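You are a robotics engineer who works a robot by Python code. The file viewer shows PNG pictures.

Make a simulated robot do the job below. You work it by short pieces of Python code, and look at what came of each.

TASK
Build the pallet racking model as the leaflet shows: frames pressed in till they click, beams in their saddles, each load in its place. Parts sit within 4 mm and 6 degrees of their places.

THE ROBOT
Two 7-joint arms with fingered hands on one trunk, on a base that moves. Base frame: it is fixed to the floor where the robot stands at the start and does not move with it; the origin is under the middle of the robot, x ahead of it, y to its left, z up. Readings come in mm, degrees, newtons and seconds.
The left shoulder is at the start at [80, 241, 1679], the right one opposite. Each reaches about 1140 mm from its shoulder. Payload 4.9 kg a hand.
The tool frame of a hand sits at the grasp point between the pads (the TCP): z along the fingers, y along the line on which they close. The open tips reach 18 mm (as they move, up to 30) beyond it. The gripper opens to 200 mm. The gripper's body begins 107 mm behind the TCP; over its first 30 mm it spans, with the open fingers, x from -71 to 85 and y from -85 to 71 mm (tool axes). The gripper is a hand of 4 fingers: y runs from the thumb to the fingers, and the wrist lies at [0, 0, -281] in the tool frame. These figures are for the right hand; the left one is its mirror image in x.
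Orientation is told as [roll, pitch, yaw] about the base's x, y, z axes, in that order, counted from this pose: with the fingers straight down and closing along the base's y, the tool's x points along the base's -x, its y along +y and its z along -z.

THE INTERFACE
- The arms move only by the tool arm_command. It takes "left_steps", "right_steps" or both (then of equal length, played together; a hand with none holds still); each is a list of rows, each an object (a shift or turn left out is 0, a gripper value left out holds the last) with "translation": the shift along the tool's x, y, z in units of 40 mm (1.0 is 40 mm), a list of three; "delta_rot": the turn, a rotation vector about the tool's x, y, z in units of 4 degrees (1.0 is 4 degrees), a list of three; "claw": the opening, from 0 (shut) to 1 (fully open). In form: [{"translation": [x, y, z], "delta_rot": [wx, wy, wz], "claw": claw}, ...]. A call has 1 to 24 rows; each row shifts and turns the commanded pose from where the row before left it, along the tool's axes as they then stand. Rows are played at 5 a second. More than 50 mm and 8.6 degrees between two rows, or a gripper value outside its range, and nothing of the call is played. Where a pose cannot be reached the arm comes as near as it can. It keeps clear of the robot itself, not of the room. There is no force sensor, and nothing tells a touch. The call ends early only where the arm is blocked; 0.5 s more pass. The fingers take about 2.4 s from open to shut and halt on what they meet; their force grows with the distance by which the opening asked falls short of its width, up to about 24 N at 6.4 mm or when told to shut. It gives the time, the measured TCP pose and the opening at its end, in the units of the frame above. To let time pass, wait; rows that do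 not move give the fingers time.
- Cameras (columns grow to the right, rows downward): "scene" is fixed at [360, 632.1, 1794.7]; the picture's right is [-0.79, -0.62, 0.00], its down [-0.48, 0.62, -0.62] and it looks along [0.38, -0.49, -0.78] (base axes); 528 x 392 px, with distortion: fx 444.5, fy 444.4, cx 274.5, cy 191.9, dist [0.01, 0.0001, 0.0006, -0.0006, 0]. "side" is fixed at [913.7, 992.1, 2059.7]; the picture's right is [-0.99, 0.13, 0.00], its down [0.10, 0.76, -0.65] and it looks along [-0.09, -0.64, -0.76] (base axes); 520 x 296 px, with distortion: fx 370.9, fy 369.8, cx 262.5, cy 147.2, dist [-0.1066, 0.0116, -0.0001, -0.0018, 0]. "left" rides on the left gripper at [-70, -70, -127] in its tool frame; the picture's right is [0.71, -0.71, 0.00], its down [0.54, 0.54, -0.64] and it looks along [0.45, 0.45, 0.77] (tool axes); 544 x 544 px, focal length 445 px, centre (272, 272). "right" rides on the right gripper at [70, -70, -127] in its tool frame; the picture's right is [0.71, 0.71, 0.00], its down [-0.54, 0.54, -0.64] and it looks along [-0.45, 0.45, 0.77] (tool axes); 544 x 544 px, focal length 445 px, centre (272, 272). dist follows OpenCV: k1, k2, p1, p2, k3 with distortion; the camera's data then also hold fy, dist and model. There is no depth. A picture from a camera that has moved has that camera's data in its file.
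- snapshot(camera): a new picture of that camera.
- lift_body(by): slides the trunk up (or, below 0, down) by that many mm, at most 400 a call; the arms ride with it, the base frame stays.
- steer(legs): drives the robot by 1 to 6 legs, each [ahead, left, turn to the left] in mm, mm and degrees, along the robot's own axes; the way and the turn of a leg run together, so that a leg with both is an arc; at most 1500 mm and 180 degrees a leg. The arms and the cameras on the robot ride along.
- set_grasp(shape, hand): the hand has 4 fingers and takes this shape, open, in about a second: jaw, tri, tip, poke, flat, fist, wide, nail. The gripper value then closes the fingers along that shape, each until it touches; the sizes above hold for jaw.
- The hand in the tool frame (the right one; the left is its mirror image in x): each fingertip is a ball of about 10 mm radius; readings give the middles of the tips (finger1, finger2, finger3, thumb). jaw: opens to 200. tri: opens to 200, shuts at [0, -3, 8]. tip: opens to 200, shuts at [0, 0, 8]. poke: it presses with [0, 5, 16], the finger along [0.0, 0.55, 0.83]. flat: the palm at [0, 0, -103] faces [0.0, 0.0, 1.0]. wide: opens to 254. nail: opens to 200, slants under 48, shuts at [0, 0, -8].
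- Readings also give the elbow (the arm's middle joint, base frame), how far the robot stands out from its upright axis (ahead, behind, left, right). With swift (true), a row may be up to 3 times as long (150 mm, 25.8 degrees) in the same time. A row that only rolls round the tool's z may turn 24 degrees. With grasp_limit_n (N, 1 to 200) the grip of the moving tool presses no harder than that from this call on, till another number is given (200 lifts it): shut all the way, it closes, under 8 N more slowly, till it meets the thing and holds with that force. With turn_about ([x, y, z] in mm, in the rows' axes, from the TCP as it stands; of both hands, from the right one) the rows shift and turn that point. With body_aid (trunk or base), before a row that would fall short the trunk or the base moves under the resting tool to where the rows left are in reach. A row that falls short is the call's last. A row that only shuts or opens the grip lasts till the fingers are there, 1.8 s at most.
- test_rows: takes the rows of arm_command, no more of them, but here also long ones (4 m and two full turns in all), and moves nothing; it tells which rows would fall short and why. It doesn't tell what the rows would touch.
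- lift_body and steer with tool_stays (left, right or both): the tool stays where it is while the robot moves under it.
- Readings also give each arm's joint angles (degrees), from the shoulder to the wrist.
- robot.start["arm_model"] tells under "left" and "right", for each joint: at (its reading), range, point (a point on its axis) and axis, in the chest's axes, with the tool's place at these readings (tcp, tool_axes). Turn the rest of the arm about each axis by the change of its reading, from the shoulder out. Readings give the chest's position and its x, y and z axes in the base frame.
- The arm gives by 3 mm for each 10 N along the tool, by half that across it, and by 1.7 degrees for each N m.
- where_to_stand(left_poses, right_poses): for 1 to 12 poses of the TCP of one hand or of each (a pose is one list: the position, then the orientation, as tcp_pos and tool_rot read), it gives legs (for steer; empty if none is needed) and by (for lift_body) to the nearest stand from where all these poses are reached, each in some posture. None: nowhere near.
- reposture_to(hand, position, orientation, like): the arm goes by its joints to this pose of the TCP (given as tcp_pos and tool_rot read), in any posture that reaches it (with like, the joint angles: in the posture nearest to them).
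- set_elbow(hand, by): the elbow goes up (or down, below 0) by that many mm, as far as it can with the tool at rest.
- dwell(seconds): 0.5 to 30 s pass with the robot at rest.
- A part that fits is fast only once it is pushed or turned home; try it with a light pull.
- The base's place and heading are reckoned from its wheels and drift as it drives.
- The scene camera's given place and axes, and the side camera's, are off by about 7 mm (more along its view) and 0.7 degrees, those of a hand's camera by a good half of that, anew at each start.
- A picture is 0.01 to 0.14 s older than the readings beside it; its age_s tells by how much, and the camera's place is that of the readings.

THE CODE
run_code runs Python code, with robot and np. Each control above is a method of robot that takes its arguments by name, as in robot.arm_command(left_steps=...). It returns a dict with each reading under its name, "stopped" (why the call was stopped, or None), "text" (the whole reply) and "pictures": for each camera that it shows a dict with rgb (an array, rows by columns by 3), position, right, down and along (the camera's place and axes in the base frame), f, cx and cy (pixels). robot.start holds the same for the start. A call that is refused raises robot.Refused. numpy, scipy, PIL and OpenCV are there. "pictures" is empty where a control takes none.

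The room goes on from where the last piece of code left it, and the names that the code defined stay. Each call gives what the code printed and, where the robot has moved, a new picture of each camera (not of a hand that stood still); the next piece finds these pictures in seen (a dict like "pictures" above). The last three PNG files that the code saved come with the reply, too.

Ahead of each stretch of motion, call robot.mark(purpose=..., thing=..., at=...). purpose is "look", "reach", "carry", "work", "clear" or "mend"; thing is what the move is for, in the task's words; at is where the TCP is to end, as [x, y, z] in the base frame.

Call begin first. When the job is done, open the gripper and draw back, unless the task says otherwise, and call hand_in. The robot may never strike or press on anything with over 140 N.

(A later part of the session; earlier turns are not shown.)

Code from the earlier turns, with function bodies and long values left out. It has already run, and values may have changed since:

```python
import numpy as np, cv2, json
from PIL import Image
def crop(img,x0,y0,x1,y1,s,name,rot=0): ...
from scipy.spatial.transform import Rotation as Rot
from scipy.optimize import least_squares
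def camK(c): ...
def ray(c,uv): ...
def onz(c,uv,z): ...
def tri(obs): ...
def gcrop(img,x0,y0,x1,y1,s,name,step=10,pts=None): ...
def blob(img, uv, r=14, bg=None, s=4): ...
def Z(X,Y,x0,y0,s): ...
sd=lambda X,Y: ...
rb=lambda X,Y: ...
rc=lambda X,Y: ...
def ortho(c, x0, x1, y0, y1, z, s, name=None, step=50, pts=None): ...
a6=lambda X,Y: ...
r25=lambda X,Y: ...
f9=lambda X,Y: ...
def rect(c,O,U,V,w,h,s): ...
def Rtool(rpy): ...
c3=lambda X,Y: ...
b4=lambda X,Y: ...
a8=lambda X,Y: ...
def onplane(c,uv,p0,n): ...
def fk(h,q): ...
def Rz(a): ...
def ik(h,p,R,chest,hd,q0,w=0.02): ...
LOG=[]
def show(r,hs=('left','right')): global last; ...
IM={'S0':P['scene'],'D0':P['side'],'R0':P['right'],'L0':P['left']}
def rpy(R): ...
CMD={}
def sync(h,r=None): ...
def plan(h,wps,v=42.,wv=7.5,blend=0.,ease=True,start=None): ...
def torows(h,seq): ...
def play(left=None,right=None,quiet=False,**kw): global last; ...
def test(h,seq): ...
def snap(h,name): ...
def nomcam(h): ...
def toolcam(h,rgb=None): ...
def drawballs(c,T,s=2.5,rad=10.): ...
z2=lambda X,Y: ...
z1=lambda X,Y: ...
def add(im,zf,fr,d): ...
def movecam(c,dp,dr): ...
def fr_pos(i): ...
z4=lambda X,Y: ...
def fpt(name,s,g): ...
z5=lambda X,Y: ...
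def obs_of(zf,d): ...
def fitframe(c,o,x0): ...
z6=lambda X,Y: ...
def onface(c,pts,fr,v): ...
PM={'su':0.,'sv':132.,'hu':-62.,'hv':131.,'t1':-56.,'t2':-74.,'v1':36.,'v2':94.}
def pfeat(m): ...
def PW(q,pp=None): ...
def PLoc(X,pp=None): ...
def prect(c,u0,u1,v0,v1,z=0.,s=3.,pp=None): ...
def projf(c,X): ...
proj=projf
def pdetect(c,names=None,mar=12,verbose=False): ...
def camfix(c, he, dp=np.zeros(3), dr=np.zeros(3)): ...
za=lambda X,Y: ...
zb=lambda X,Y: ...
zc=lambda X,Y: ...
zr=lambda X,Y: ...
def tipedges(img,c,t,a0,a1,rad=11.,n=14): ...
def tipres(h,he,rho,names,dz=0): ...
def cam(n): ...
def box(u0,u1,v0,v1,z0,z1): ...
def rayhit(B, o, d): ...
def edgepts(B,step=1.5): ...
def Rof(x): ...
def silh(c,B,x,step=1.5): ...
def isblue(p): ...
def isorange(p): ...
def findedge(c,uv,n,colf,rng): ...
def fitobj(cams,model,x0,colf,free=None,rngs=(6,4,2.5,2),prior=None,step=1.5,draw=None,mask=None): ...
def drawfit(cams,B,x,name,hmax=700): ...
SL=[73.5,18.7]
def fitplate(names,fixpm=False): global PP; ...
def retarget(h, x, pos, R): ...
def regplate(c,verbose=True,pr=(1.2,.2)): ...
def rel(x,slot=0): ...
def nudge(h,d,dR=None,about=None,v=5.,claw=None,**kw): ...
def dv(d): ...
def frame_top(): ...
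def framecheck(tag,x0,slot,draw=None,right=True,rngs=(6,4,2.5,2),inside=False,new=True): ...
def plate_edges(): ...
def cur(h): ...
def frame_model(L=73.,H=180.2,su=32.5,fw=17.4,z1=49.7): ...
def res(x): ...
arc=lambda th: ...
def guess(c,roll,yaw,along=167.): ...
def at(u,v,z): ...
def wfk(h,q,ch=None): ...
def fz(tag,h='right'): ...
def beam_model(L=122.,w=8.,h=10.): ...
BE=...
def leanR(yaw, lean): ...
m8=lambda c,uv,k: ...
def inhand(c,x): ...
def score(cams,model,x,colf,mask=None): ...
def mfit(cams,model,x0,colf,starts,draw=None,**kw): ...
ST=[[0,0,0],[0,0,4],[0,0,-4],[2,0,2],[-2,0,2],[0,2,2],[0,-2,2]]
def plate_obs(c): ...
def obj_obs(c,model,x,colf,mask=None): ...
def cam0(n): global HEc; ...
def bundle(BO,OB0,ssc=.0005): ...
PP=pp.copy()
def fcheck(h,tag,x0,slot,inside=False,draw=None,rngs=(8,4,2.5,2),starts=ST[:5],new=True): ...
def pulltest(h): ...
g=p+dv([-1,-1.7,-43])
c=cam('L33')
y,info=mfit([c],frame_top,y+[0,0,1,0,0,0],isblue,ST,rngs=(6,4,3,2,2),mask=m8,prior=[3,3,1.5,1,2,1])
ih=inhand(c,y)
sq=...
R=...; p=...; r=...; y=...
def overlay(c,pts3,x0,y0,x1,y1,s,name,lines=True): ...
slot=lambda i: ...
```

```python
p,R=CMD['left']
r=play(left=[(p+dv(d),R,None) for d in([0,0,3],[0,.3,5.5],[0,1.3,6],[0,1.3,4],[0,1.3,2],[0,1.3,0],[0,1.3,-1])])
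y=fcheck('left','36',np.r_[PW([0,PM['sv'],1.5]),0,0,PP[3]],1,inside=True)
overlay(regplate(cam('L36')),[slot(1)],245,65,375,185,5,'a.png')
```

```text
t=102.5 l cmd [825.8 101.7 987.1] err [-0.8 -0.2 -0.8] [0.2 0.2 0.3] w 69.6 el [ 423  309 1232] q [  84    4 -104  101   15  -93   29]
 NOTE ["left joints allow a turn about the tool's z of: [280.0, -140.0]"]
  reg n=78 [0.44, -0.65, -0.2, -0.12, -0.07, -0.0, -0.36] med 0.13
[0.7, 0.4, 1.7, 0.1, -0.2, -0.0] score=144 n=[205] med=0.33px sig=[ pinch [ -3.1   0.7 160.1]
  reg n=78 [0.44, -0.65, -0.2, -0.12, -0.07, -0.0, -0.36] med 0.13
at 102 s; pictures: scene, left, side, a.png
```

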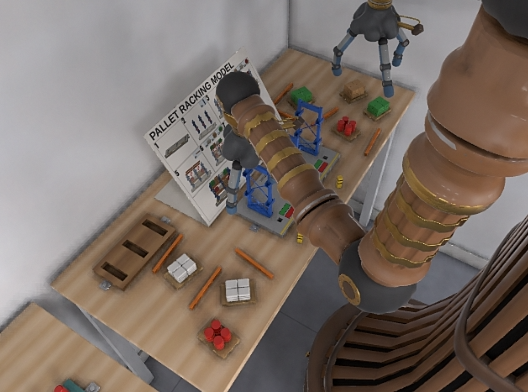

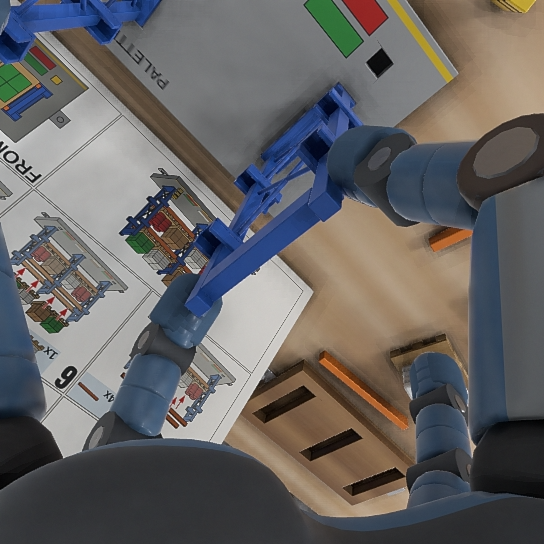

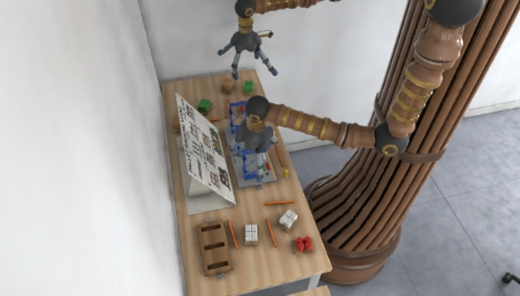

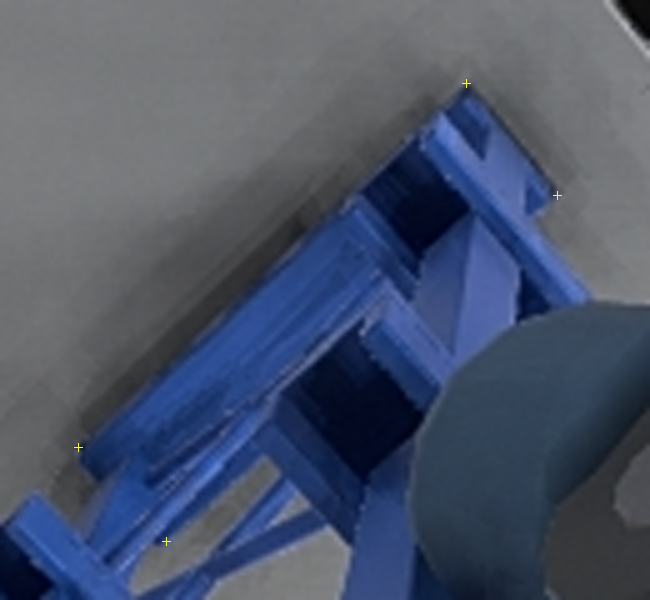

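```python
robot.mark(purpose='work',thing='frame',at=(CMD['left'][0]+[0,0,-4]).tolist())
p,R=CMD['left']
r=play(left=[(p+dv([-.05*k,-.12*k,-2.5*k]),R,0.) for k in range(1,7)],grasp_limit_n=24)
y=fcheck('left','37',np.r_[PW([0,PM['sv'],-2]),0,0,PP[3]],1,inside=True)
pulltest('left')
y=fcheck('left','38',np.r_[PW([0,PM['sv'],-2]),0,0,PP[3]],1,inside=True)
```

```text
t=104.0 l cmd [825.6 101.  972.1] err [-0.6 -0.9  7.4] [-0.1 -0.2  0.3] w 70.8 el [ 426  317 1230] q [  84    5 -105  100   15  -91   30]
 NOTE ["left joints allow a turn about the tool's z of: [280.0, -140.0]"]
  reg n=79 [-0.19, -0.02, 0.09, -0.02, 0.02, 0.02, -0.36] med 0.11
[0.8, 0.4, -2.2, 0.2, -0.3, -0.2] score=154 n=[211] med=0.30px sig=[ pinch [ -3.5   0.4 157.3]
 NOTE ["left joints allow a turn about the tool's z of: [280.0, -140.0]"]
 t=106.3 l cmd [825.6 101.  988.5] err [ 0.4 -0.9 -0.5] [0.2 0.1 0.3] w 69.3 el [ 424  310 1232] q [  83    5 -104  101   15  -93   30]
 NOTE ["left joints allow a turn about the tool's z of: [280.0, -140.0]"]
  reg n=79 [-0.08, -0.78, -0.11, -0.14, 0.01, -0.01, -0.34] med 0.12
[0.9, 0.5, -2.2, 0.1, 0.1, -0.2] score=161 n=[214] med=0.30px sig=[ pinch [ -4.2  -0.3 165.3]
at 106 s; pictures: scene, side
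```

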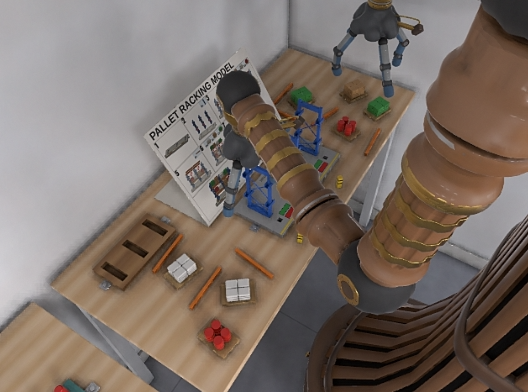

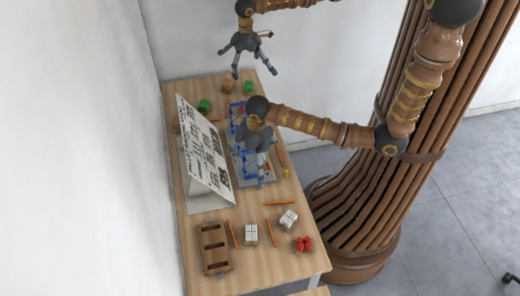

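```python
p,R=CMD['left']
robot.mark(purpose='clear',thing='frame',at=(p+[0,0,45]).tolist())
r=play(left=[(p,R,.5)]+plan('left',[(p+[0,0,42],R)],v=20,ease=False),grasp_limit_n=200,quiet=True)
robot.mark(purpose='reach',thing='beam',at=[743,232,816])
RJ=Rtool([0,0,-135])
r=play(left=plan('left',[([775,215,1030],Rtool([0,-4,-110])),([735,232,960],RJ)],v=36,blend=1))
r=robot.set_grasp(shape='jaw',hand='left');last=r
snap('left','L40')
Image.fromarray(cv2.resize(IM['L40']['rgb'],None,fx=2,fy=2,interpolation=cv2.INTER_CUBIC)).save('a.png')
```

```text
NOTE ["left joints allow a turn about the tool's z of: [290.0, -210.0]"]
 t=110.9 l cmd [735. 232. 960.] err [-2.4  0.   0. ] [-0.   0.1 -0. ] w 99.2 el [ 428  509 1289] q [  87   33 -127  110   26  -88    0]
 NOTE ["left joints allow a turn about the tool's z of: [220.0, -180.0]"]
at 112 s; pictures: scene, left, side, a.png
```

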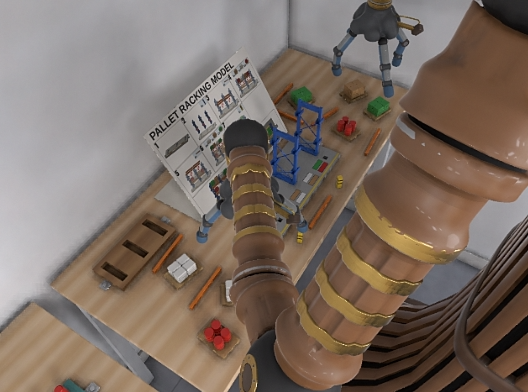

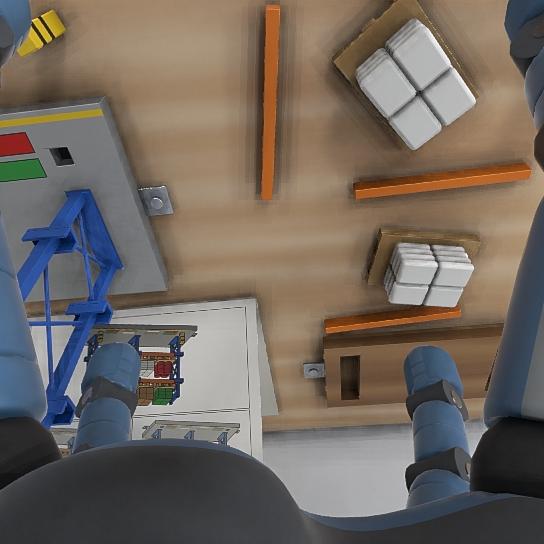

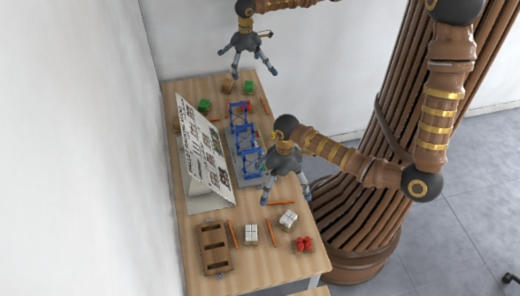

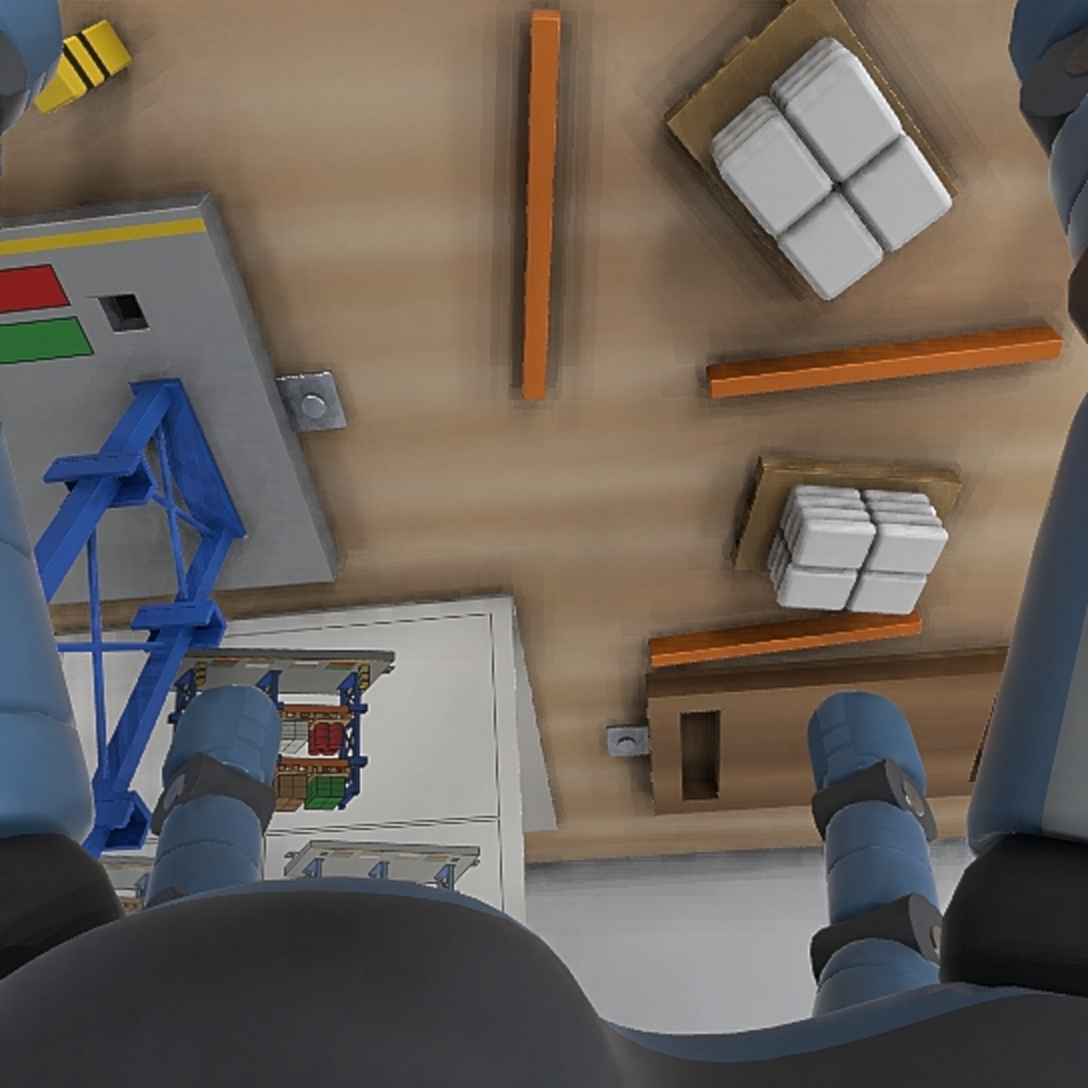

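```python
ZT=799.
c=cam('L40');c1=cam('L1')
def iswhite(p): return (np.ptp(p,axis=-1)<16)&(p.mean(-1)>120)
def isgreen(p): return (p[...,1]-np.maximum(p[...,0],p[...,2]))/(p.sum(-1)+15)>.09
def isred(p): return ((p[...,0]-p[...,1])/(p.sum(-1)+15)>.26)&(p[...,1]<p[...,2]*1.3+4)
def cargo_model(a=54.,b=42.,h=45.,z0=10.): return np.array([box(-a/2,a/2,-b/2,b/2,z0,h)])
x,info=fitobj([c,c1,cam('L34')],beam_model,np.r_[790,355,ZT,0,0,8,122,8,10],isorange,free=[0,1,2,5,6,8],rngs=(8,4,2));print('B2',x.round(1).tolist(),info);BE['B2']=x[:6]
x,info=fitobj([c],beam_model,np.r_[740,232,ZT,0,0,90,122,8,10],isorange,free=[0,1,2,5],rngs=(12,6,3,2));print('B3',x.round(1).tolist(),info)
x,info=fitobj([c],beam_model,np.r_[740,232,ZT,0,0,90,122,8,10],isorange,free=[0,1,5,6,7],rngs=(12,6,3,2));print('B3',x.round(1).tolist(),info);BE['B3']=x[:6]
x,info=fitobj([c,c1,cam('L3'),cam('L32')],beam_model,np.r_[931,345,ZT,0,0,11,122,8,10],isorange,free=[0,1,2,5,6,8],rngs=(8,4,2));print('B1',x.round(1).tolist(),info);BE['B1']=x[:6]
LD={}
x,info=fitobj([c,c1],cargo_model,np.r_[862,356,ZT,0,0,87,54,42,45,10],iswhite,free=[0,1,5,6,7,8],rngs=(12,6,3,2),draw='a.png');print('w1',x.round(1).tolist(),info);LD['w1']=x
x,info=fitobj([c],cargo_model,np.r_[720,318,ZT,0,0,42,x[6:]],iswhite,free=[0,1,5],rngs=(14,8,3,2),draw='b.png');print('w2',x.round(1).tolist(),info);LD['w2']=x
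h2=lambda X,Y:Z(X,Y,0,0,2)
for k,cc,pts in(('w2',c,[h2(667,122),h2(955,188)]),('w1',c,[h2(764,474),h2(961,484),h2(737,568)]),('w1',c1,[h2(326,167),h2(491,198),h2(476,297)])):
    print(k,((onz(cc,pts,ZT+10)-LD[k][:3])@Rof(LD[k])).round(1).tolist())
print('holder',PLoc(onz(c,[h2(651,700),h2(1003,668),h2(657,813)],PP[2])).round(1).tolist(),PLoc(onz(c1,[h2(267,399),h2(624,401),h2(613,538)],PP[2])).round(1).tolist())
print('plate',PLoc(onz(c,[h2(201,207),h2(334,581)],PP[2])).round(1).tolist(),'leaf',PLoc(onz(c,[h2(510,596)],ZT+2)).round(1))
```

```text
B2 [790.0, 355.3, 797.1, 0.0, 0.0, 7.8, 121.9, 8.0, 10.2] n=[185, 177, 0] med=0.17px sig=[0.05, 0.09, 0.12, 0.0, 0.0, 0.04, 0.18, 0.0, 0.09]
B3 [740.8, 231.7, 799.1, 0.0, 0.0, 88.0, 122.0, 8.0, 10.0] n=[276] med=0.20px sig=[0.15, 0.02, 0.44, 0.0, 0.0, 0.03, 0.0, 0.0, 0.0]
B3 [740.9, 231.7, 799.0, 0.0, 0.0, 88.1, 122.3, 7.8, 10.0] n=[274] med=0.16px sig=[0.09, 0.02, 0.0, 0.0, 0.0, 0.03, 0.18, 0.04, 0.0]
B1 [932.1, 344.2, 797.8, 0.0, 0.0, 10.9, 122.2, 8.0, 10.6] n=[187, 188, 139, 0] med=0.38px sig=[0.06, 0.08, 0.11, 0.0, 0.0, 0.05, 0.16, 0.0, 0.1]
w1 [865.0, 358.0, 799.0, 0.0, 0.0, 85.0, 55.0, 44.1, 32.6, 10.0] n=[111, 170] med=0.26px sig=[0.06, 0.05, 0.0, 0.0, 0.0, 0.12, 0.12, 0.12, 0.13, 0.0]
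w2 [719.3, 317.7, 799.0, 0.0, 0.0, 44.4, 55.0, 44.1, 32.6, 10.0] n=[133] med=0.48px sig=[0.07, 0.07, 0.0, 0.0, 0.0, 0.1, 0.0, 0.0, 0.0, 0.0]
w2 [[-42.4, -25.6, 10.0], [35.1, 26.2, 10.0]]
w1 [[-41.4, 26.4, 10.0], [37.0, 28.4, 10.0], [-40.7, -22.8, 10.0]]
w1 [[-38.8, 25.2, 10.0], [39.5, 27.6, 10.0], [40.6, -23.7, 10.0]]
holder [[157.5, 301.7, 0.0], [153.4, 465.2, 0.0], [253.5, 301.5, 0.0]] [[157.0, 302.6, 0.0], [155.6, 501.1, 0.0], [254.9, 501.0, 0.0]]
plate [[-94.3, 171.4, 0.0], [64.2, 170.7, 0.0]] leaf [[ 92.3 242.  -11.5]]
at 112 s; pictures: a.png, b.png
```

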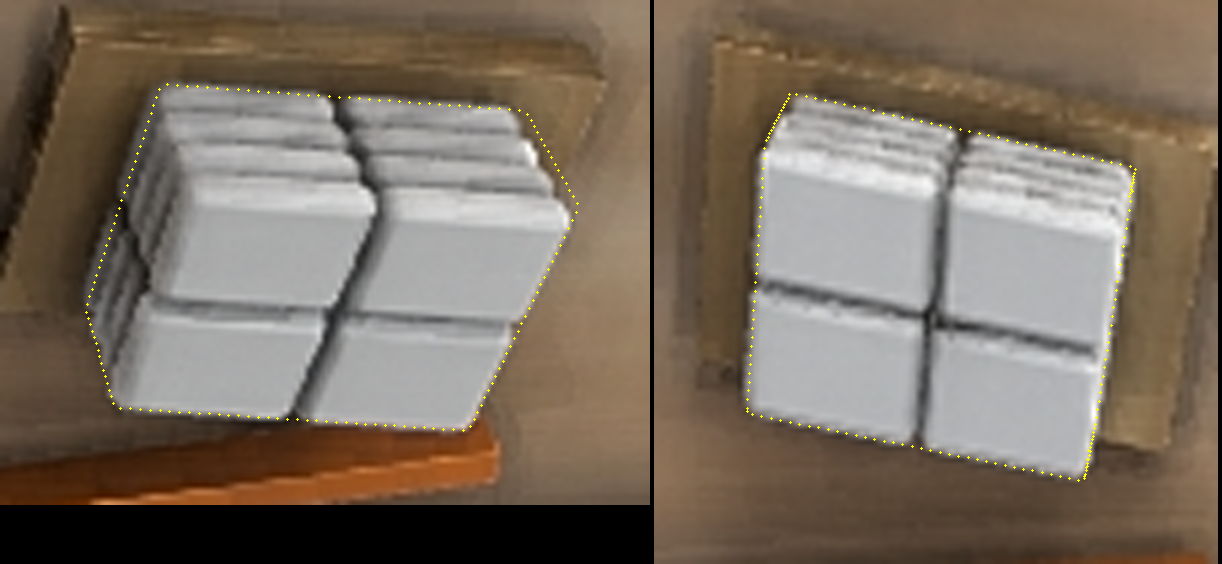

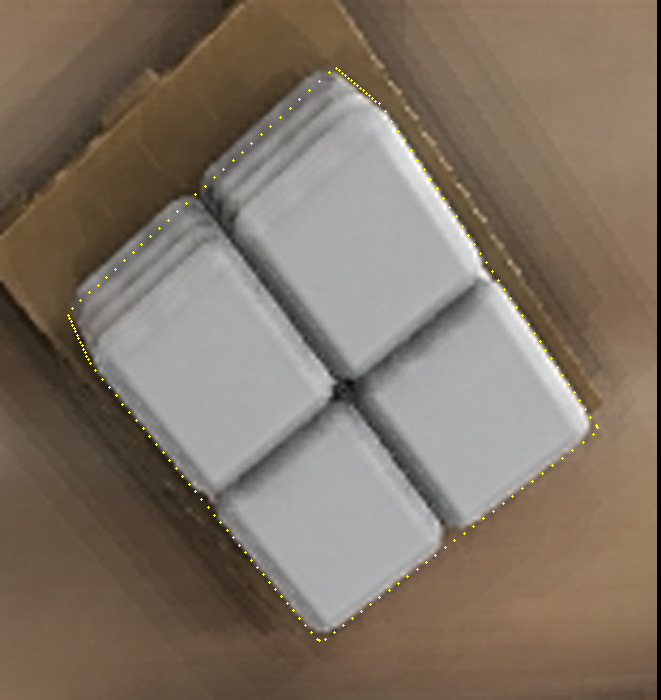

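```python
ZT=798.
def load_boxes(h=36.): return np.array([box(-39.5,39.5,-25.5,25.5,0,8),box(-27.5,27.5,-22,22,8,h)])
SC={}
def setobj(k,x,B): SC[k]=(np.array(x[:6],float),B)
for i in(-1,0,1): setobj('frame%d'%i,np.r_[PW([0,i*PM['sv'],-2.2]),0,0,PP[3]],frame_model())
setobj('plate',np.r_[PP[:3],0,0,PP[3]],np.array([box(-94.5,64.5,-171,171,-15,0),box(-25,-5,171,192,-15,-6),box(-25,-5,-192,-171,-15,-6),box(156,254,301,502,-15,0),box(92,286,-182,243,-15,-11)]))
setobj('table',np.r_[PP[:3],0,0,PP[3]],np.array([box(-175,330,-595,600,-60,ZT-PP[2])]))
setobj('wall',np.r_[PP[:3],0,0,PP[3]],np.array([box(332,400,-700,900,-500,1500),box(-900,400,-700,-612,-500,1500)]))
setobj('leaflet',np.r_[PW([95,30,-12]),0,30,PP[3]],np.array([box(0,4,-211,212,0,302)]))
BE['B4']=np.array([700,0,ZT,0,0,7.])
for k in BE: BE[k][2]=ZT;setobj(k,BE[k],beam_model())
LD.update({'r1':np.r_[685,427,ZT,0,0,0],'r2':np.r_[815,-310,ZT,0,0,0],'g1':np.r_[785,-452,ZT,0,0,80],'b1':np.r_[890,-475,ZT,0,0,65],'g2':np.r_[1015,-342,ZT,0,0,65],'b2':np.r_[1118,-222,ZT,0,0,97]})
for k in LD: setobj(k,LD[k],load_boxes())
def finger(r,side=False):
    if side: zt=np.interp(r,[110,116,124,138,146],[8,6,2,-6,-13]);K=np.array([58,-118.]);T=np.array([r,zt]);return np.array([K,K+(T-K)*.52+[4,-3],K+(T-K)*.8+[4,-3],T])
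    rs=[10,34.6,69,110]
    return np.array([[58,-118],[np.interp(r,rs,[50,67,84,93]),np.interp(r,rs,[-47,-48,-52,-59])],[np.interp(r,rs,[27,49,76,105]),np.interp(r,rs,[-15,-16,-19,-20])],[r,7.5]])
def handballs(h,shape,w,rs=146.):
    s=1 if h=='right' else -1;out=[];nm=[]
    for ax in([1,0],[0,1],[-1,0],[0,-1]):
        J=finger(rs,True) if(shape=='tip' and ax[0]) else finger(w/2+10)
        for j in range(3):
            for t in np.linspace(0,1,[11,6,5][j]):
                q=J[j]+(J[j+1]-J[j])*t;out.append([ax[0]*q[0],ax[1]*q[0],q[1],(13 if t in(0,1) else 12) if j<2 else (12-1.5*t)]);nm.append('f%s%d'%(ax,j))
    for z in(-122,-145): 
        for a in np.arange(0,360,22.5): out.append([44*np.cos(np.radians(a)),44*np.sin(np.radians(a)),z,18]);nm.append('palm')
    for z in np.arange(-160,-290,-20): out.append([0,0,z,50]);nm.append('wrist')
    out.append([0,0,-281,62]);nm.append('wrist')
    out.append([72*s,-72,-133,20]);nm.append('cam');out.append([55*s,-55,-140,14]);nm.append('cam')
    return np.array(out,float),nm
def clear(h,p,R,shape,w,skip=(),rs=146.,top=3,extra=None):
    Hb,nm=handballs(h,shape,w,rs)
    if extra is not None: Hb=np.vstack([Hb,extra]);nm=nm+['held']*len(extra)
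    W=p+Hb[:,:3]@R.T;res=[]
    for k,(x,B) in SC.items():
        if k in skip: continue
        q=(W-x[:3])@Rof(x);d=np.maximum(B[None,:,0]-q[:,None],q[:,None]-B[None,:,1])
        D=(np.linalg.norm(np.maximum(d,0),axis=2)+np.minimum(d.max(2),0)).min(1)-Hb[:,3]
        i=D.argmin();res.append((round(float(D[i]),1),k,nm[i]))
    return sorted(res)[:top]
def clearseq(h,seq,shape,w,skip=(),rs=146.,extra=None,top=3):
    best={};p0,R0=CMD[h]
    for i,(p,R,c_) in enumerate(seq):
        for pp_,RR in(((p+p0)/2,Rot.from_matrix([R0,R]).mean().as_matrix()),(p,R)):
            for d,k,n in clear(h,pp_,RR,shape,w[i] if np.ndim(w) else w,skip,rs,6,extra):
                if k not in best or d<best[k][0]: best[k]=(d,k,n,i)
        p0,R0=p,R
    return sorted(best.values())[:top]
def jawR(h,yaw): return Rtool([0,0,yaw+(-135 if h=='left' else -45)]) # yaw: heading in which the camera looks
b=BE['B3'];RJ=jawR('left',b[5]-90)
print(clear('left',b[:3]+[0,0,19],RJ,'jaw',40,('B3','table')))
for nm_,u in(('front',-32.5),('rear',32.5)):
    print(nm_,clear('left',PW([u,65.85,51.5+19]),jawR('left',PP[3]+90),'jaw',30))
sq=plan('left',[(b[:3]+[1,0,60],RJ,.2)],v=14)
print(clearseq('left',sq,'jaw',np.maximum(40,200-16.6*np.arange(len(sq))),('table',)))
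```

```text
[(5.7, 'w2', 'f[0, -1]1'), (32.5, 'B2', 'f[1, 0]1'), (44.3, 'plate', 'f[0, 1]1')]
front [(5.0, 'frame0', 'palm'), (5.0, 'frame1', 'palm'), (52.5, 'plate', 'f[1, 0]2')]
rear [(5.0, 'frame0', 'palm'), (5.0, 'frame1', 'palm'), (52.5, 'plate', 'f[1, 0]2')]
[(14.4, 'w2', 'f[0, -1]2', 8), (35.8, 'frame1', 'f[0, 1]2', 0), (39.7, 'B3', 'f[0, 1]2', 8)]
at 112 s; pictures: none, as the robot has not moved
```

```python
r=play(left=sq);print(r['left_fingertips'])
def bfit(n,x0,free=(0,1,2,5),reg=False,draw=None,prior=(30,30,30,5,5,30),rngs=(8,4,2.5,2),starts=([0,0,0],)):
    c=cam(n) if isinstance(n,str) else n
    x,info=mfit([c],beam_model,np.array(x0[:6],float),isorange,starts,free=free,rngs=rngs,prior=list(prior),draw=draw)
    return x,info,c
def intool(c,x):
    # beam centre (top-face middle at z=10) relative to the TCP, in the beam's axes; beam yaw against the camera's heading
    return (Rof(x).T@(c['tp']-x[:3])).round(1).tolist()
snap('left','L41')
x,info,c=bfit('L41',BE['B3'],draw='a.png');print(x.round(1).tolist(),info,intool(c,x))
x,info=fitobj([cam('L40'),c],beam_model,np.r_[x,122,8,10],isorange,free=[0,1,2,5,6,7,8],rngs=(3,2));print(x.round(1).tolist(),info)
```

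```text
t=114.3 l cmd [741.9 231.7 858. ] err [-1.4 -0.1  0.5] [ 0.2  0.1 -0.1] w 52.7 el [ 440  485 1278] q [  83   29 -128   94   23  -76   -4]
 NOTE ["left joints allow a turn about the tool's z of: [210.0, -190.0]"]
[[-32.0, 0.6, 7.3], [0.4, 32.8, 7.4], [31.9, 0.3, 7.4], [-0.3, -40.1, 8.0]]
[740.9, 231.0, 799.1, 0.0, 0.0, 88.0] score=171 n=[194] med=0.19px sig=[0.11, 0.02, 0.25, 0.0, 0.0, 0.03] [1.1, 0.5, 58.6]
[726.0, 231.8, 818.2, 0.0, 0.0, 88.0, 100.4, 6.8, 19.5] n=[254, 183] med=0.22px sig=[0.64, 0.03, 1.87, 0.0, 0.0, 0.02, 0.88, 0.05, 1.55]
at 115 s; pictures: scene, left, side, a.png
```

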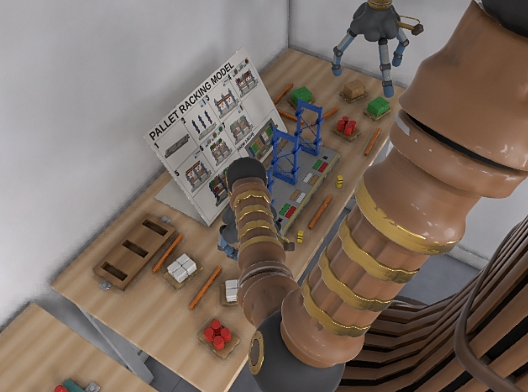

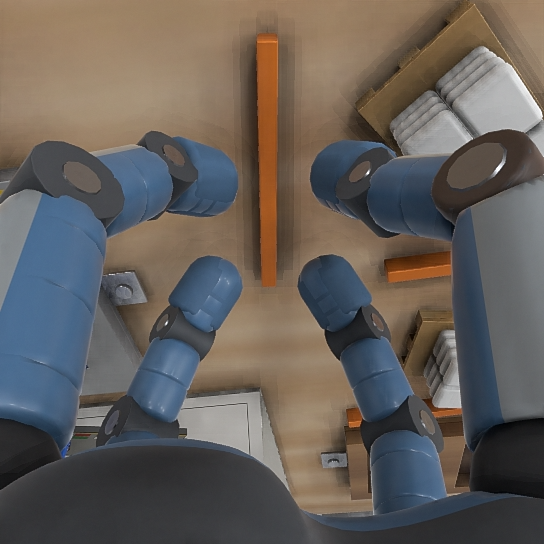

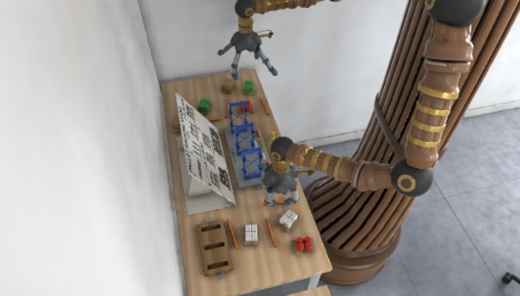

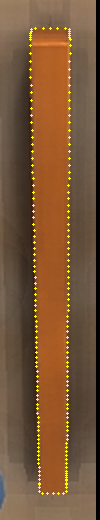

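```python
p,R=CMD['left'];g=p+Rof(x)@np.array([-1.1,-.5,0])+[0,0,-40]
sq=plan('left',[(g+[0,0,8],R),(g,R)],v=[12,5],ease=False)+[(g,R,None)]
r=play(left=sq);print(r['left_fingertips'])
r=play(left=[(g,R,0.),(g,R,None)],grasp_limit_n=3);print(r['left_fingertips'])
snap('left','L42')
x,info,c=bfit('L42',BE['B3'],draw='a.png');print(x.round(1).tolist(),info,intool(c,x))
```

```text
t=115.9 l cmd [742.3 230.5 818. ] err [-2.   0.4  1.4] [ 0.3 -0.   0. ] w 40.2 el [ 438  465 1269] q [  82   27 -127   87   22  -72   -6]
 NOTE ["left joints allow a turn about the tool's z of: [210.0, -190.0]"]
[[-28.8, 0.5, 8.2], [-0.7, 29.0, 7.9], [29.0, -1.0, 7.6], [-0.3, -30.2, 8.3]]
 t=116.8 l cmd [742.3 230.5 818. ] err [-1.9  0.1  1.5] [ 0.3 -0.   0. ] w 19.2 el [ 438  465 1269] q [  82   27 -127   87   22  -72   -6]
 NOTE ["left joints allow a turn about the tool's z of: [210.0, -190.0]"]
[[-19.6, 0.4, 7.9], [-0.8, 20.2, 7.7], [18.7, -0.5, 8.4], [-0.6, -18.6, 8.1]]
[740.8, 230.9, 799.4, 0.0, 0.0, 88.1] score=129 n=[172] med=0.28px sig=[0.08, 0.02, 0.16, 0.0, 0.0, 0.03] [-0.1, 0.2, 20.2]
at 117 s; pictures: scene, left, side, a.png
```

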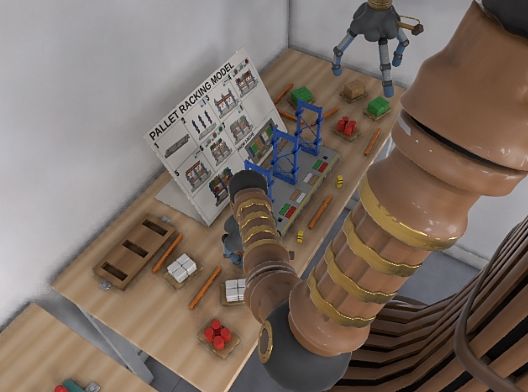

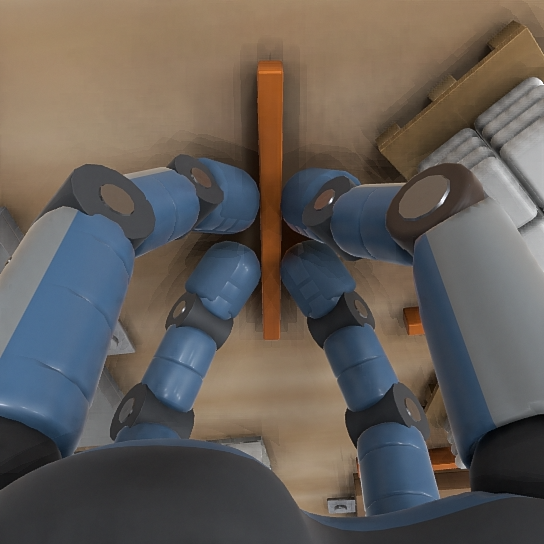

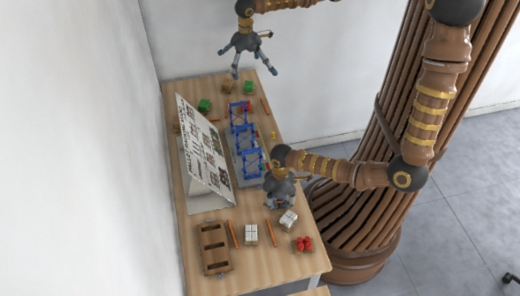

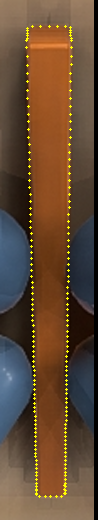

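```python
robot.mark(purpose='carry',thing='beam',at=PW([32.5,65.85,71]).tolist())
p,R=CMD['left']
r=play(left=[(p,R,None)]+[(p+[0,0,z],R,None) for z in(3,9,17,26,34)]);print(r['left_fingertips'])
snap('left','L43')
x,info,c=bfit('L43',x+[0,0,33,0,0,0],draw='a.png',rngs=(12,6,3,2));print(x.round(1).tolist(),info,intool(c,x))
```

```text
t=119.1 l cmd [742.3 230.5 852. ] err [-1.  -0.2 -1.6] [ 0.2  0.1 -0.1] w 15.4 el [ 437  480 1275] q [  83   29 -127   92   23  -75   -5]
 NOTE ["left joints allow a turn about the tool's z of: [210.0, -190.0]"]
[[-16.7, 1.1, 7.6], [-0.9, 16.9, 7.1], [16.2, -1.0, 8.6], [0.2, -16.3, 7.5]]
[743.9, 229.9, 823.8, 0.0, 0.0, 88.2] score=135 n=[157] med=0.18px sig=[0.17, 0.02, 0.59, 0.0, 0.0, 0.02] [0.4, 2.6, 26.8]
at 119 s; pictures: scene, left, side, a.png
```

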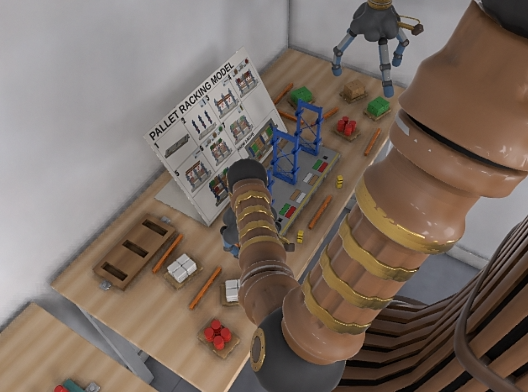

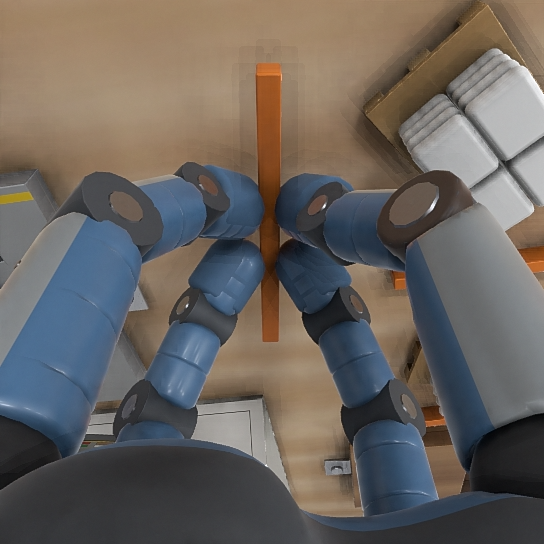

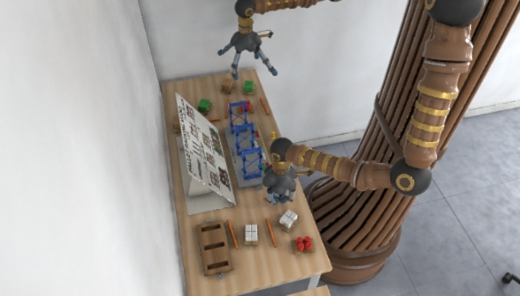

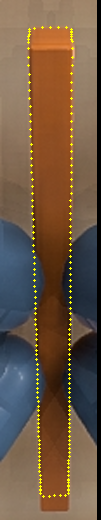

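```python
def isorange(p): return ((p[...,0]-p[...,1])/(p.sum(-1)+15)>.145)&(p[...,1]>p[...,2]*1.25)
def beam_pts():
    Pq=[];T=[]
    for a in(-4,4):
        for z in(0,10):
            for v in np.arange(-59,60,2.): Pq.append([a,v,z]);T.append([0,1,0])
    for v in(-61,61):
        for z in(0,10):
            for a in np.arange(-2.5,2.6,.5): Pq.append([a,v,z]);T.append([1,0,0])
        for a in(-4,4):
            for z in np.arange(2,8.1,1.): Pq.append([a,v,z]);T.append([0,0,1])
    return np.array(Pq,float),np.array(T,float)
_ep=edgepts
def edgepts(B,step=1.5):
    if len(B)==1 and np.allclose(B[0],[[-4,-61,0],[4,61,10]]): return beam_pts()
    return _ep(B,step)
def bfit(n,x0,free=(0,1,2,5),draw=None,prior=(30,30,30,.6,.6,30),rngs=(10,8,4,2.5,2),starts=([0,0,0],),mask=None):
    c=cam(n) if isinstance(n,str) else n
    x,info=mfit([c],beam_model,np.array(x0[:6],float),isorange,starts,free=free,rngs=rngs,prior=list(prior),draw=draw,mask=mask)
    return x,info,c
for n in('L42','L43'):
    c=cam(n);x0=np.r_[c['tp']-[0,0,20],0,0,88.1]
    x,info,c=bfit(n,x0,draw='a.png');print(x.round(1).tolist(),info,intool(c,x))
    x2,info,c=bfit(n,x,free=(0,1,2,3,5));print('  tilt free',x2.round(1).tolist(),intool(c,x2))
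```

```text
[740.7, 230.9, 799.5, 0.0, 0.0, 88.1] score=108 n=[142] med=0.21px sig=[0.05, 0.02, 0.11, 0.0, 0.0, 0.03] [-0.1, 0.1, 20.1]
  tilt free [740.9, 230.9, 799.1, -0.3, 0.0, 88.1] [-0.1, 0.2, 20.6]
[742.0, 230.0, 831.1, 0.0, 0.0, 88.2] score=101 n=[137] med=0.33px sig=[0.06, 0.02, 0.12, 0.0, 0.0, 0.03] [0.4, 0.7, 19.5]
  tilt free [744.4, 229.9, 825.6, -4.0, 0.0, 88.3] [0.4, 1.4, 25.2]
at 119 s; pictures: a.png
```

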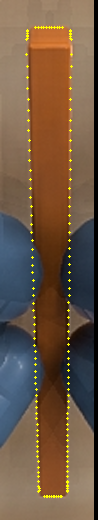

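```python
def bmask(c,uv,k): return abs(beam_pts()[0][k,1])>27
c=cam('L43');x,info,c=bfit(c,np.r_[c['tp']-[0,0,20],0,0,88.1],mask=bmask);print(x.round(1).tolist(),info,intool(c,x))
x2,info,c=bfit(c,x,free=(0,1,2,3,5),mask=bmask);print('  tilt free',x2.round(1).tolist(),intool(c,x2))
HELD={}
def hold(h,c,x): HELD[h]=(c['tR'].T@(x[:3]-c['tp']),c['tR'].T@Rof(x))
def handfor(h,pos,Rw):
    hp,hR=HELD[h];R=Rw@hR.T;return np.array(pos)-R@hp,R
def heldballs(h,B,rad=2.,step=10):
    hp,hR=HELD[h];q=_ep(B,step)[0];q=np.vstack([q]+[[[a,b,c_] for a in bb[:,0] for b in bb[:,1] for c_ in bb[:,2]] for bb in B]);return np.c_[hp+q@hR.T,np.zeros(len(q))]
def heldpose(h,c):
    hp,hR=HELD[h];R=c['tR']@hR;e=Rot.from_matrix(R).as_euler('xyz',degrees=True);return np.r_[c['tp']+c['tR']@hp,e]
hold('left',c,x)
VB=PM['sv']/2
Rw=Rz(PP[3]+180) # the beam turns +98.5 degrees from its heading on the table
pa,Ra=handfor('left',PW([49,VB,205]),Rw);pb,_=handfor('left',PW([49,VB,100]),Rw);pc,_=handfor('left',PW([46,VB,63]),Rw);print(rpy(Ra),pc)
p,R=CMD['left']
sq=plan('left',[([765,225,1020],Rot.from_matrix([R,Ra]).mean().as_matrix()),(pa+dv([-15,30,15]),Ra),(pa,Ra),(pb,Ra),(pc,Ra)],v=[36,34,20,20,12],blend=.6)
print(len(sq),clearseq('left',sq,'jaw',16,('B3','table'),extra=heldballs('left',beam_model())))
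```

```text
[742.0, 230.0, 831.1, 0.0, 0.0, 88.2] score=78 n=[106] med=0.31px sig=[0.06, 0.03, 0.12, 0.0, 0.0, 0.04] [0.4, 0.7, 19.5]
  tilt free [744.4, 229.8, 825.6, -4.0, 0.0, 88.3] [0.4, 1.4, 25.2]
[ -0.21950965   0.09506765 -38.58176273] [882.21220552  37.13714833 895.00601112]
25 [(5.5, 'frame0', 'held', 19), (5.5, 'frame1', 'held', 19), (33.2, 'w2', 'f[0, -1]2', 0)]
at 119 s; pictures: none, as the robot has not moved
```

```python
def widths(n,rows):
    g=IM[n]['rgb'].astype(float);o=[]
    for r_ in rows:
        pr=g[r_-2:r_+3,245:296].mean(0);f=pr[:,0]-pr[:,2]*1.0
        l=pr.mean(1);d=np.linalg.norm(np.gradient(pr,axis=0),axis=1)
        i=d[:24].argmax();j=27+d[27:].argmax()
        sub=lambda i:i+.5*(d[i-1]-d[i+1])/(d[i-1]-2*d[i]+d[i+1])
        o.append((r_,round(sub(j)-sub(i),1),round(245+(sub(j)+sub(i))/2,1)))
    return o
print(widths('L42',[80,110,140,315,325,334]));print(widths('L43',[83,112,142,317,327,336]))
a=np.hstack([IM[n]['rgb'][50:110,240:300] for n in('L42','L43')]);b=np.hstack([IM[n]['rgb'][295:355,240:300] for n in('L42','L43')])
Image.fromarray(cv2.resize(np.vstack([a,b]),None,fx=7,fy=7,interpolation=cv2.INTER_CUBIC)).save('a.png')
```

```text
[(80, np.float64(26.2), np.float64(269.8)), (110, np.float64(25.4), np.float64(269.8)), (140, np.float64(24.0), np.float64(270.1)), (315, np.float64(35.2), np.float64(262.7)), (325, np.float64(25.6), np.float64(267.1)), (334, np.float64(15.4), np.float64(270.5))]
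[(83, np.float64(24.9), np.float64(267.6)), (112, np.float64(23.9), np.float64(267.9)), (142, np.float64(22.5), np.float64(268.0)), (317, np.float64(16.8), np.float64(269.9)), (327, np.float64(16.5), np.float64(270.0)), (336, np.float64(16.2), np.float64(270.0))]
at 119 s; pictures: a.png
```

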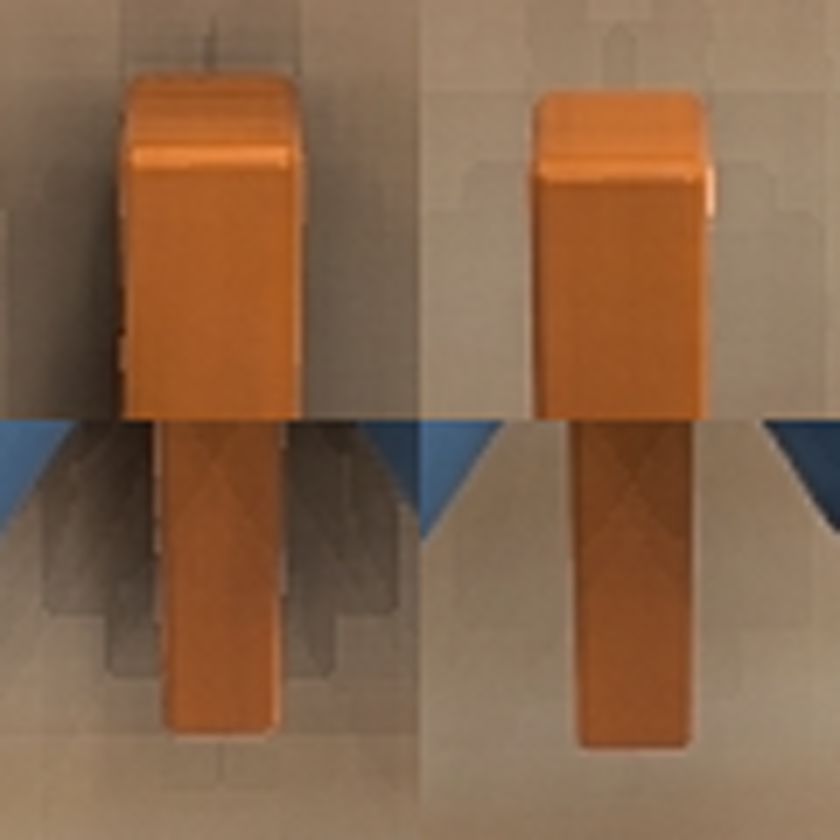

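```python
SC.pop('B3')
pa,Ra=handfor('left',PW([49,VB,190]),Rw)
sq=plan('left',[([765,225,1020],Rot.from_matrix([R,Ra]).mean().as_matrix()),(pa+dv([-15,30,28]),Ra),(pa,Ra)],v=[36,34,18],blend=.6)
print(clearseq('left',sq,'jaw',16,('table',),extra=heldballs('left',beam_model())))
r=play(left=sq);print(r['left_fingertips'])
snap('left','L44');c=cam('L44')
x,info,c=bfit(c,heldpose('left',c),mask=bmask);print(rel(x),info,intool(c,x))
cr=regplate(c)
for i in(0,1):
    y,info=mfit([cr],frame_top,SC['frame%d'%i][0],isblue,ST[:3],rngs=(5,3,2),mask=m8,prior=[3,3,3,1,1,1]);print(rel(y,i),info)
```

```text
[(14.7, 'frame0', 'held', 16), (14.7, 'frame1', 'held', 16), (33.2, 'w2', 'f[0, -1]2', 0)]
 t=123.4 l cmd [ 885.2   37.5 1022. ] err [ 0.4 -0.8 -0.2] [0.2 0.1 0.3] w 15.4 el [ 594  333 1283] q [ 22  26 -68  88  24 -98  99]
 NOTE ["left joints allow a turn about the tool's z of: [310.0, -80.0]"]
[[-17.5, 0.2, 7.6], [-0.2, 17.8, 7.2], [16.2, -1.0, 8.6], [0.2, -16.3, 7.5]]
[49.4, 65.7, 190.0, -0.2, -0.0, -180.0] score=73 n=[106] med=0.38px sig=[0.03, 0.06, 0.11, 0.0, 0.0, 0.03] [0.4, 0.8, 18.7]
  reg n=144 [0.64, -1.21, 0.66, -0.12, -0.04, 0.04, -0.31] med 0.13
[0.0, -0.2, -1.7, -0.4, -0.1, -0.5] score=102 n=[128] med=0.19px sig=[0.11, 0.1, 0.18, 0.04, 0.05, 0.05]
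[-0.2, 2.5, -3.1, -0.4, -0.2, 1.2] score=69 n=[78] med=0.22px sig=[0.19, 0.37, 0.48, 0.15, 0.07, 0.38]
at 123 s; pictures: scene, left, side
```

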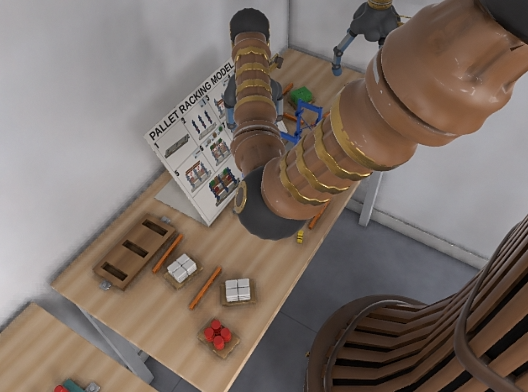

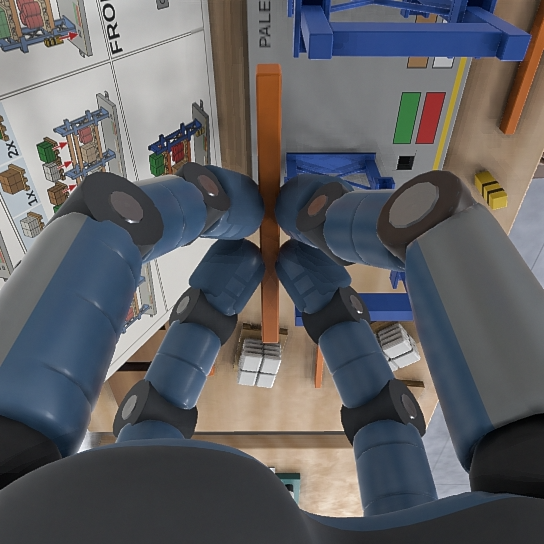

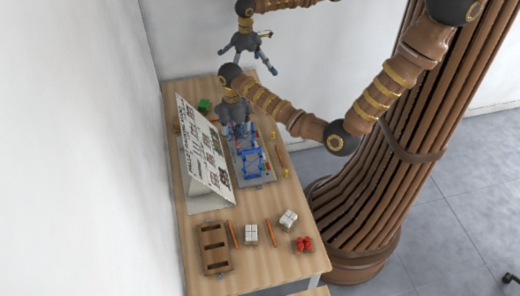

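```python
hold('left',c,x)
pb,_=handfor('left',PW([49,VB,105]),Rw);pc,_=handfor('left',PW([45.5,VB,63]),Rw)
e=np.array([-.3,.6,0])
sq=plan('left',[(pb+e,Ra),(pc+e,Ra)],v=[24,14])
print(clearseq('left',sq,'jaw',16,('table',),extra=heldballs('left',beam_model())))
r=play(left=sq)
snap('left','L45')
def regrack(c,frames=(-1,0,1),verbose=True,extra=()):
    d=np.zeros(6);c1=c
    for it,rng in enumerate((6,3,2)):
        obs=[]
        o=plate_obs(c1) if it>0 else None
        if it==0:
            c1=regplate(c,False);d=c1['reg'][:6].copy() if 'reg' in c1 else d
        if o is not None: obs.append((PW(o[0]+o[1]*(o[2]*-.35)[:,None]),o[3],o[4],1.))
        for i in frames:
            xf=SC['frame%d'%i][0];B=frame_top();k,uv,n=silh(c1,B,xf,1.)
            if len(k)==0: continue
            Pq=edgepts(B,1.)[0][k];off,good=findedge(c1,uv,n,isblue,rng);good&=Pq[:,2]>8
            obs.append((xf[:3]+Pq[good]@Rof(xf).T,(uv+off[:,None]*n)[good],n[good],1.))
        def f(y):
            cc=movecam(c,y[:3],y[3:]);r_=np.concatenate([((proj(cc,W)-e_)*n_).sum(1) for W,e_,n_,_ in obs if len(W)])
            return np.r_[np.sign(r_)*np.sqrt(np.log1p((r_/.5)**2))*.6,y[:3]/1.2,y[3:]/.2]
        s=least_squares(f,d);d=s.x;c1=movecam(c,d[:3],d[3:])
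    if verbose: print('  rack',[len(o[0]) for o in obs],d.round(2).tolist(),[round(float(np.median(abs(((proj(c1,W)-e_)*n_).sum(1)))),2) for W,e_,n_,_ in obs if len(W)])
    c1=dict(c1);Rm=Rot.from_rotvec(np.radians(d[3:])).as_matrix();c1['tp']=c1['position']+Rm@(c['tp']-c['position']);c1['tR']=Rm@c['tR'];return c1
def drawscene(c,items,box_,s,name):
    x0,y0,x1,y1=box_;im=cv2.resize(c['rgb'][y0:y1,x0:x1],None,fx=s,fy=s,interpolation=cv2.INTER_CUBIC).copy()
    for x,B in items:
        k,uv,n=silh(c,B,x,2.)
        for p_ in uv: cv2.circle(im,tuple(np.round((p_-[x0,y0]+.5)*s-.5).astype(int)),1,(255,255,0),-1)
    Image.fromarray(im).save(name)
h='left';cr=regrack(cam('L45'),(0,1))
x,info,_=bfit(cr,heldpose(h,cr),mask=bmask,rngs=(4,2.5,2));print(rel(x),info,intool(cr,x),'held',rel(heldpose(h,cr)))
drawscene(cr,[SC['frame0'],SC['frame1'],(x,beam_model())],(200,0,400,460),2.6,'a.png')
```

```text
[(4.8, 'frame0', 'held', 7), (5.0, 'frame1', 'held', 7), (63.0, 'plate', 'held', 7)]
 t=125.4 l cmd [881.4  37.6 894.3] err [-0.9 -1.  -2.2] [0.4 0.2 0.3] w 15.4 el [ 582  312 1277] q [ 17  25 -68  70  23 -81  97]
 NOTE ["left joints allow a turn about the tool's z of: [300.0, -80.0]"]
  rack [81, 186, 169] [1.76, -3.05, 0.47, 0.4, -0.04, -0.02] [0.21, 0.54, 0.46]
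[46.0, 64.5, 61.8, -0.7, -0.1, -179.8] score=87 n=[105] med=0.26px sig=[0.03, 0.06, 0.11, 0.0, 0.0, 0.03] [0.3, 0.8, 19.3] held [46.0, 64.4, 62.3, -0.7, -0.1, -180.0]
at 125 s; pictures: scene, left, side, a.png
```

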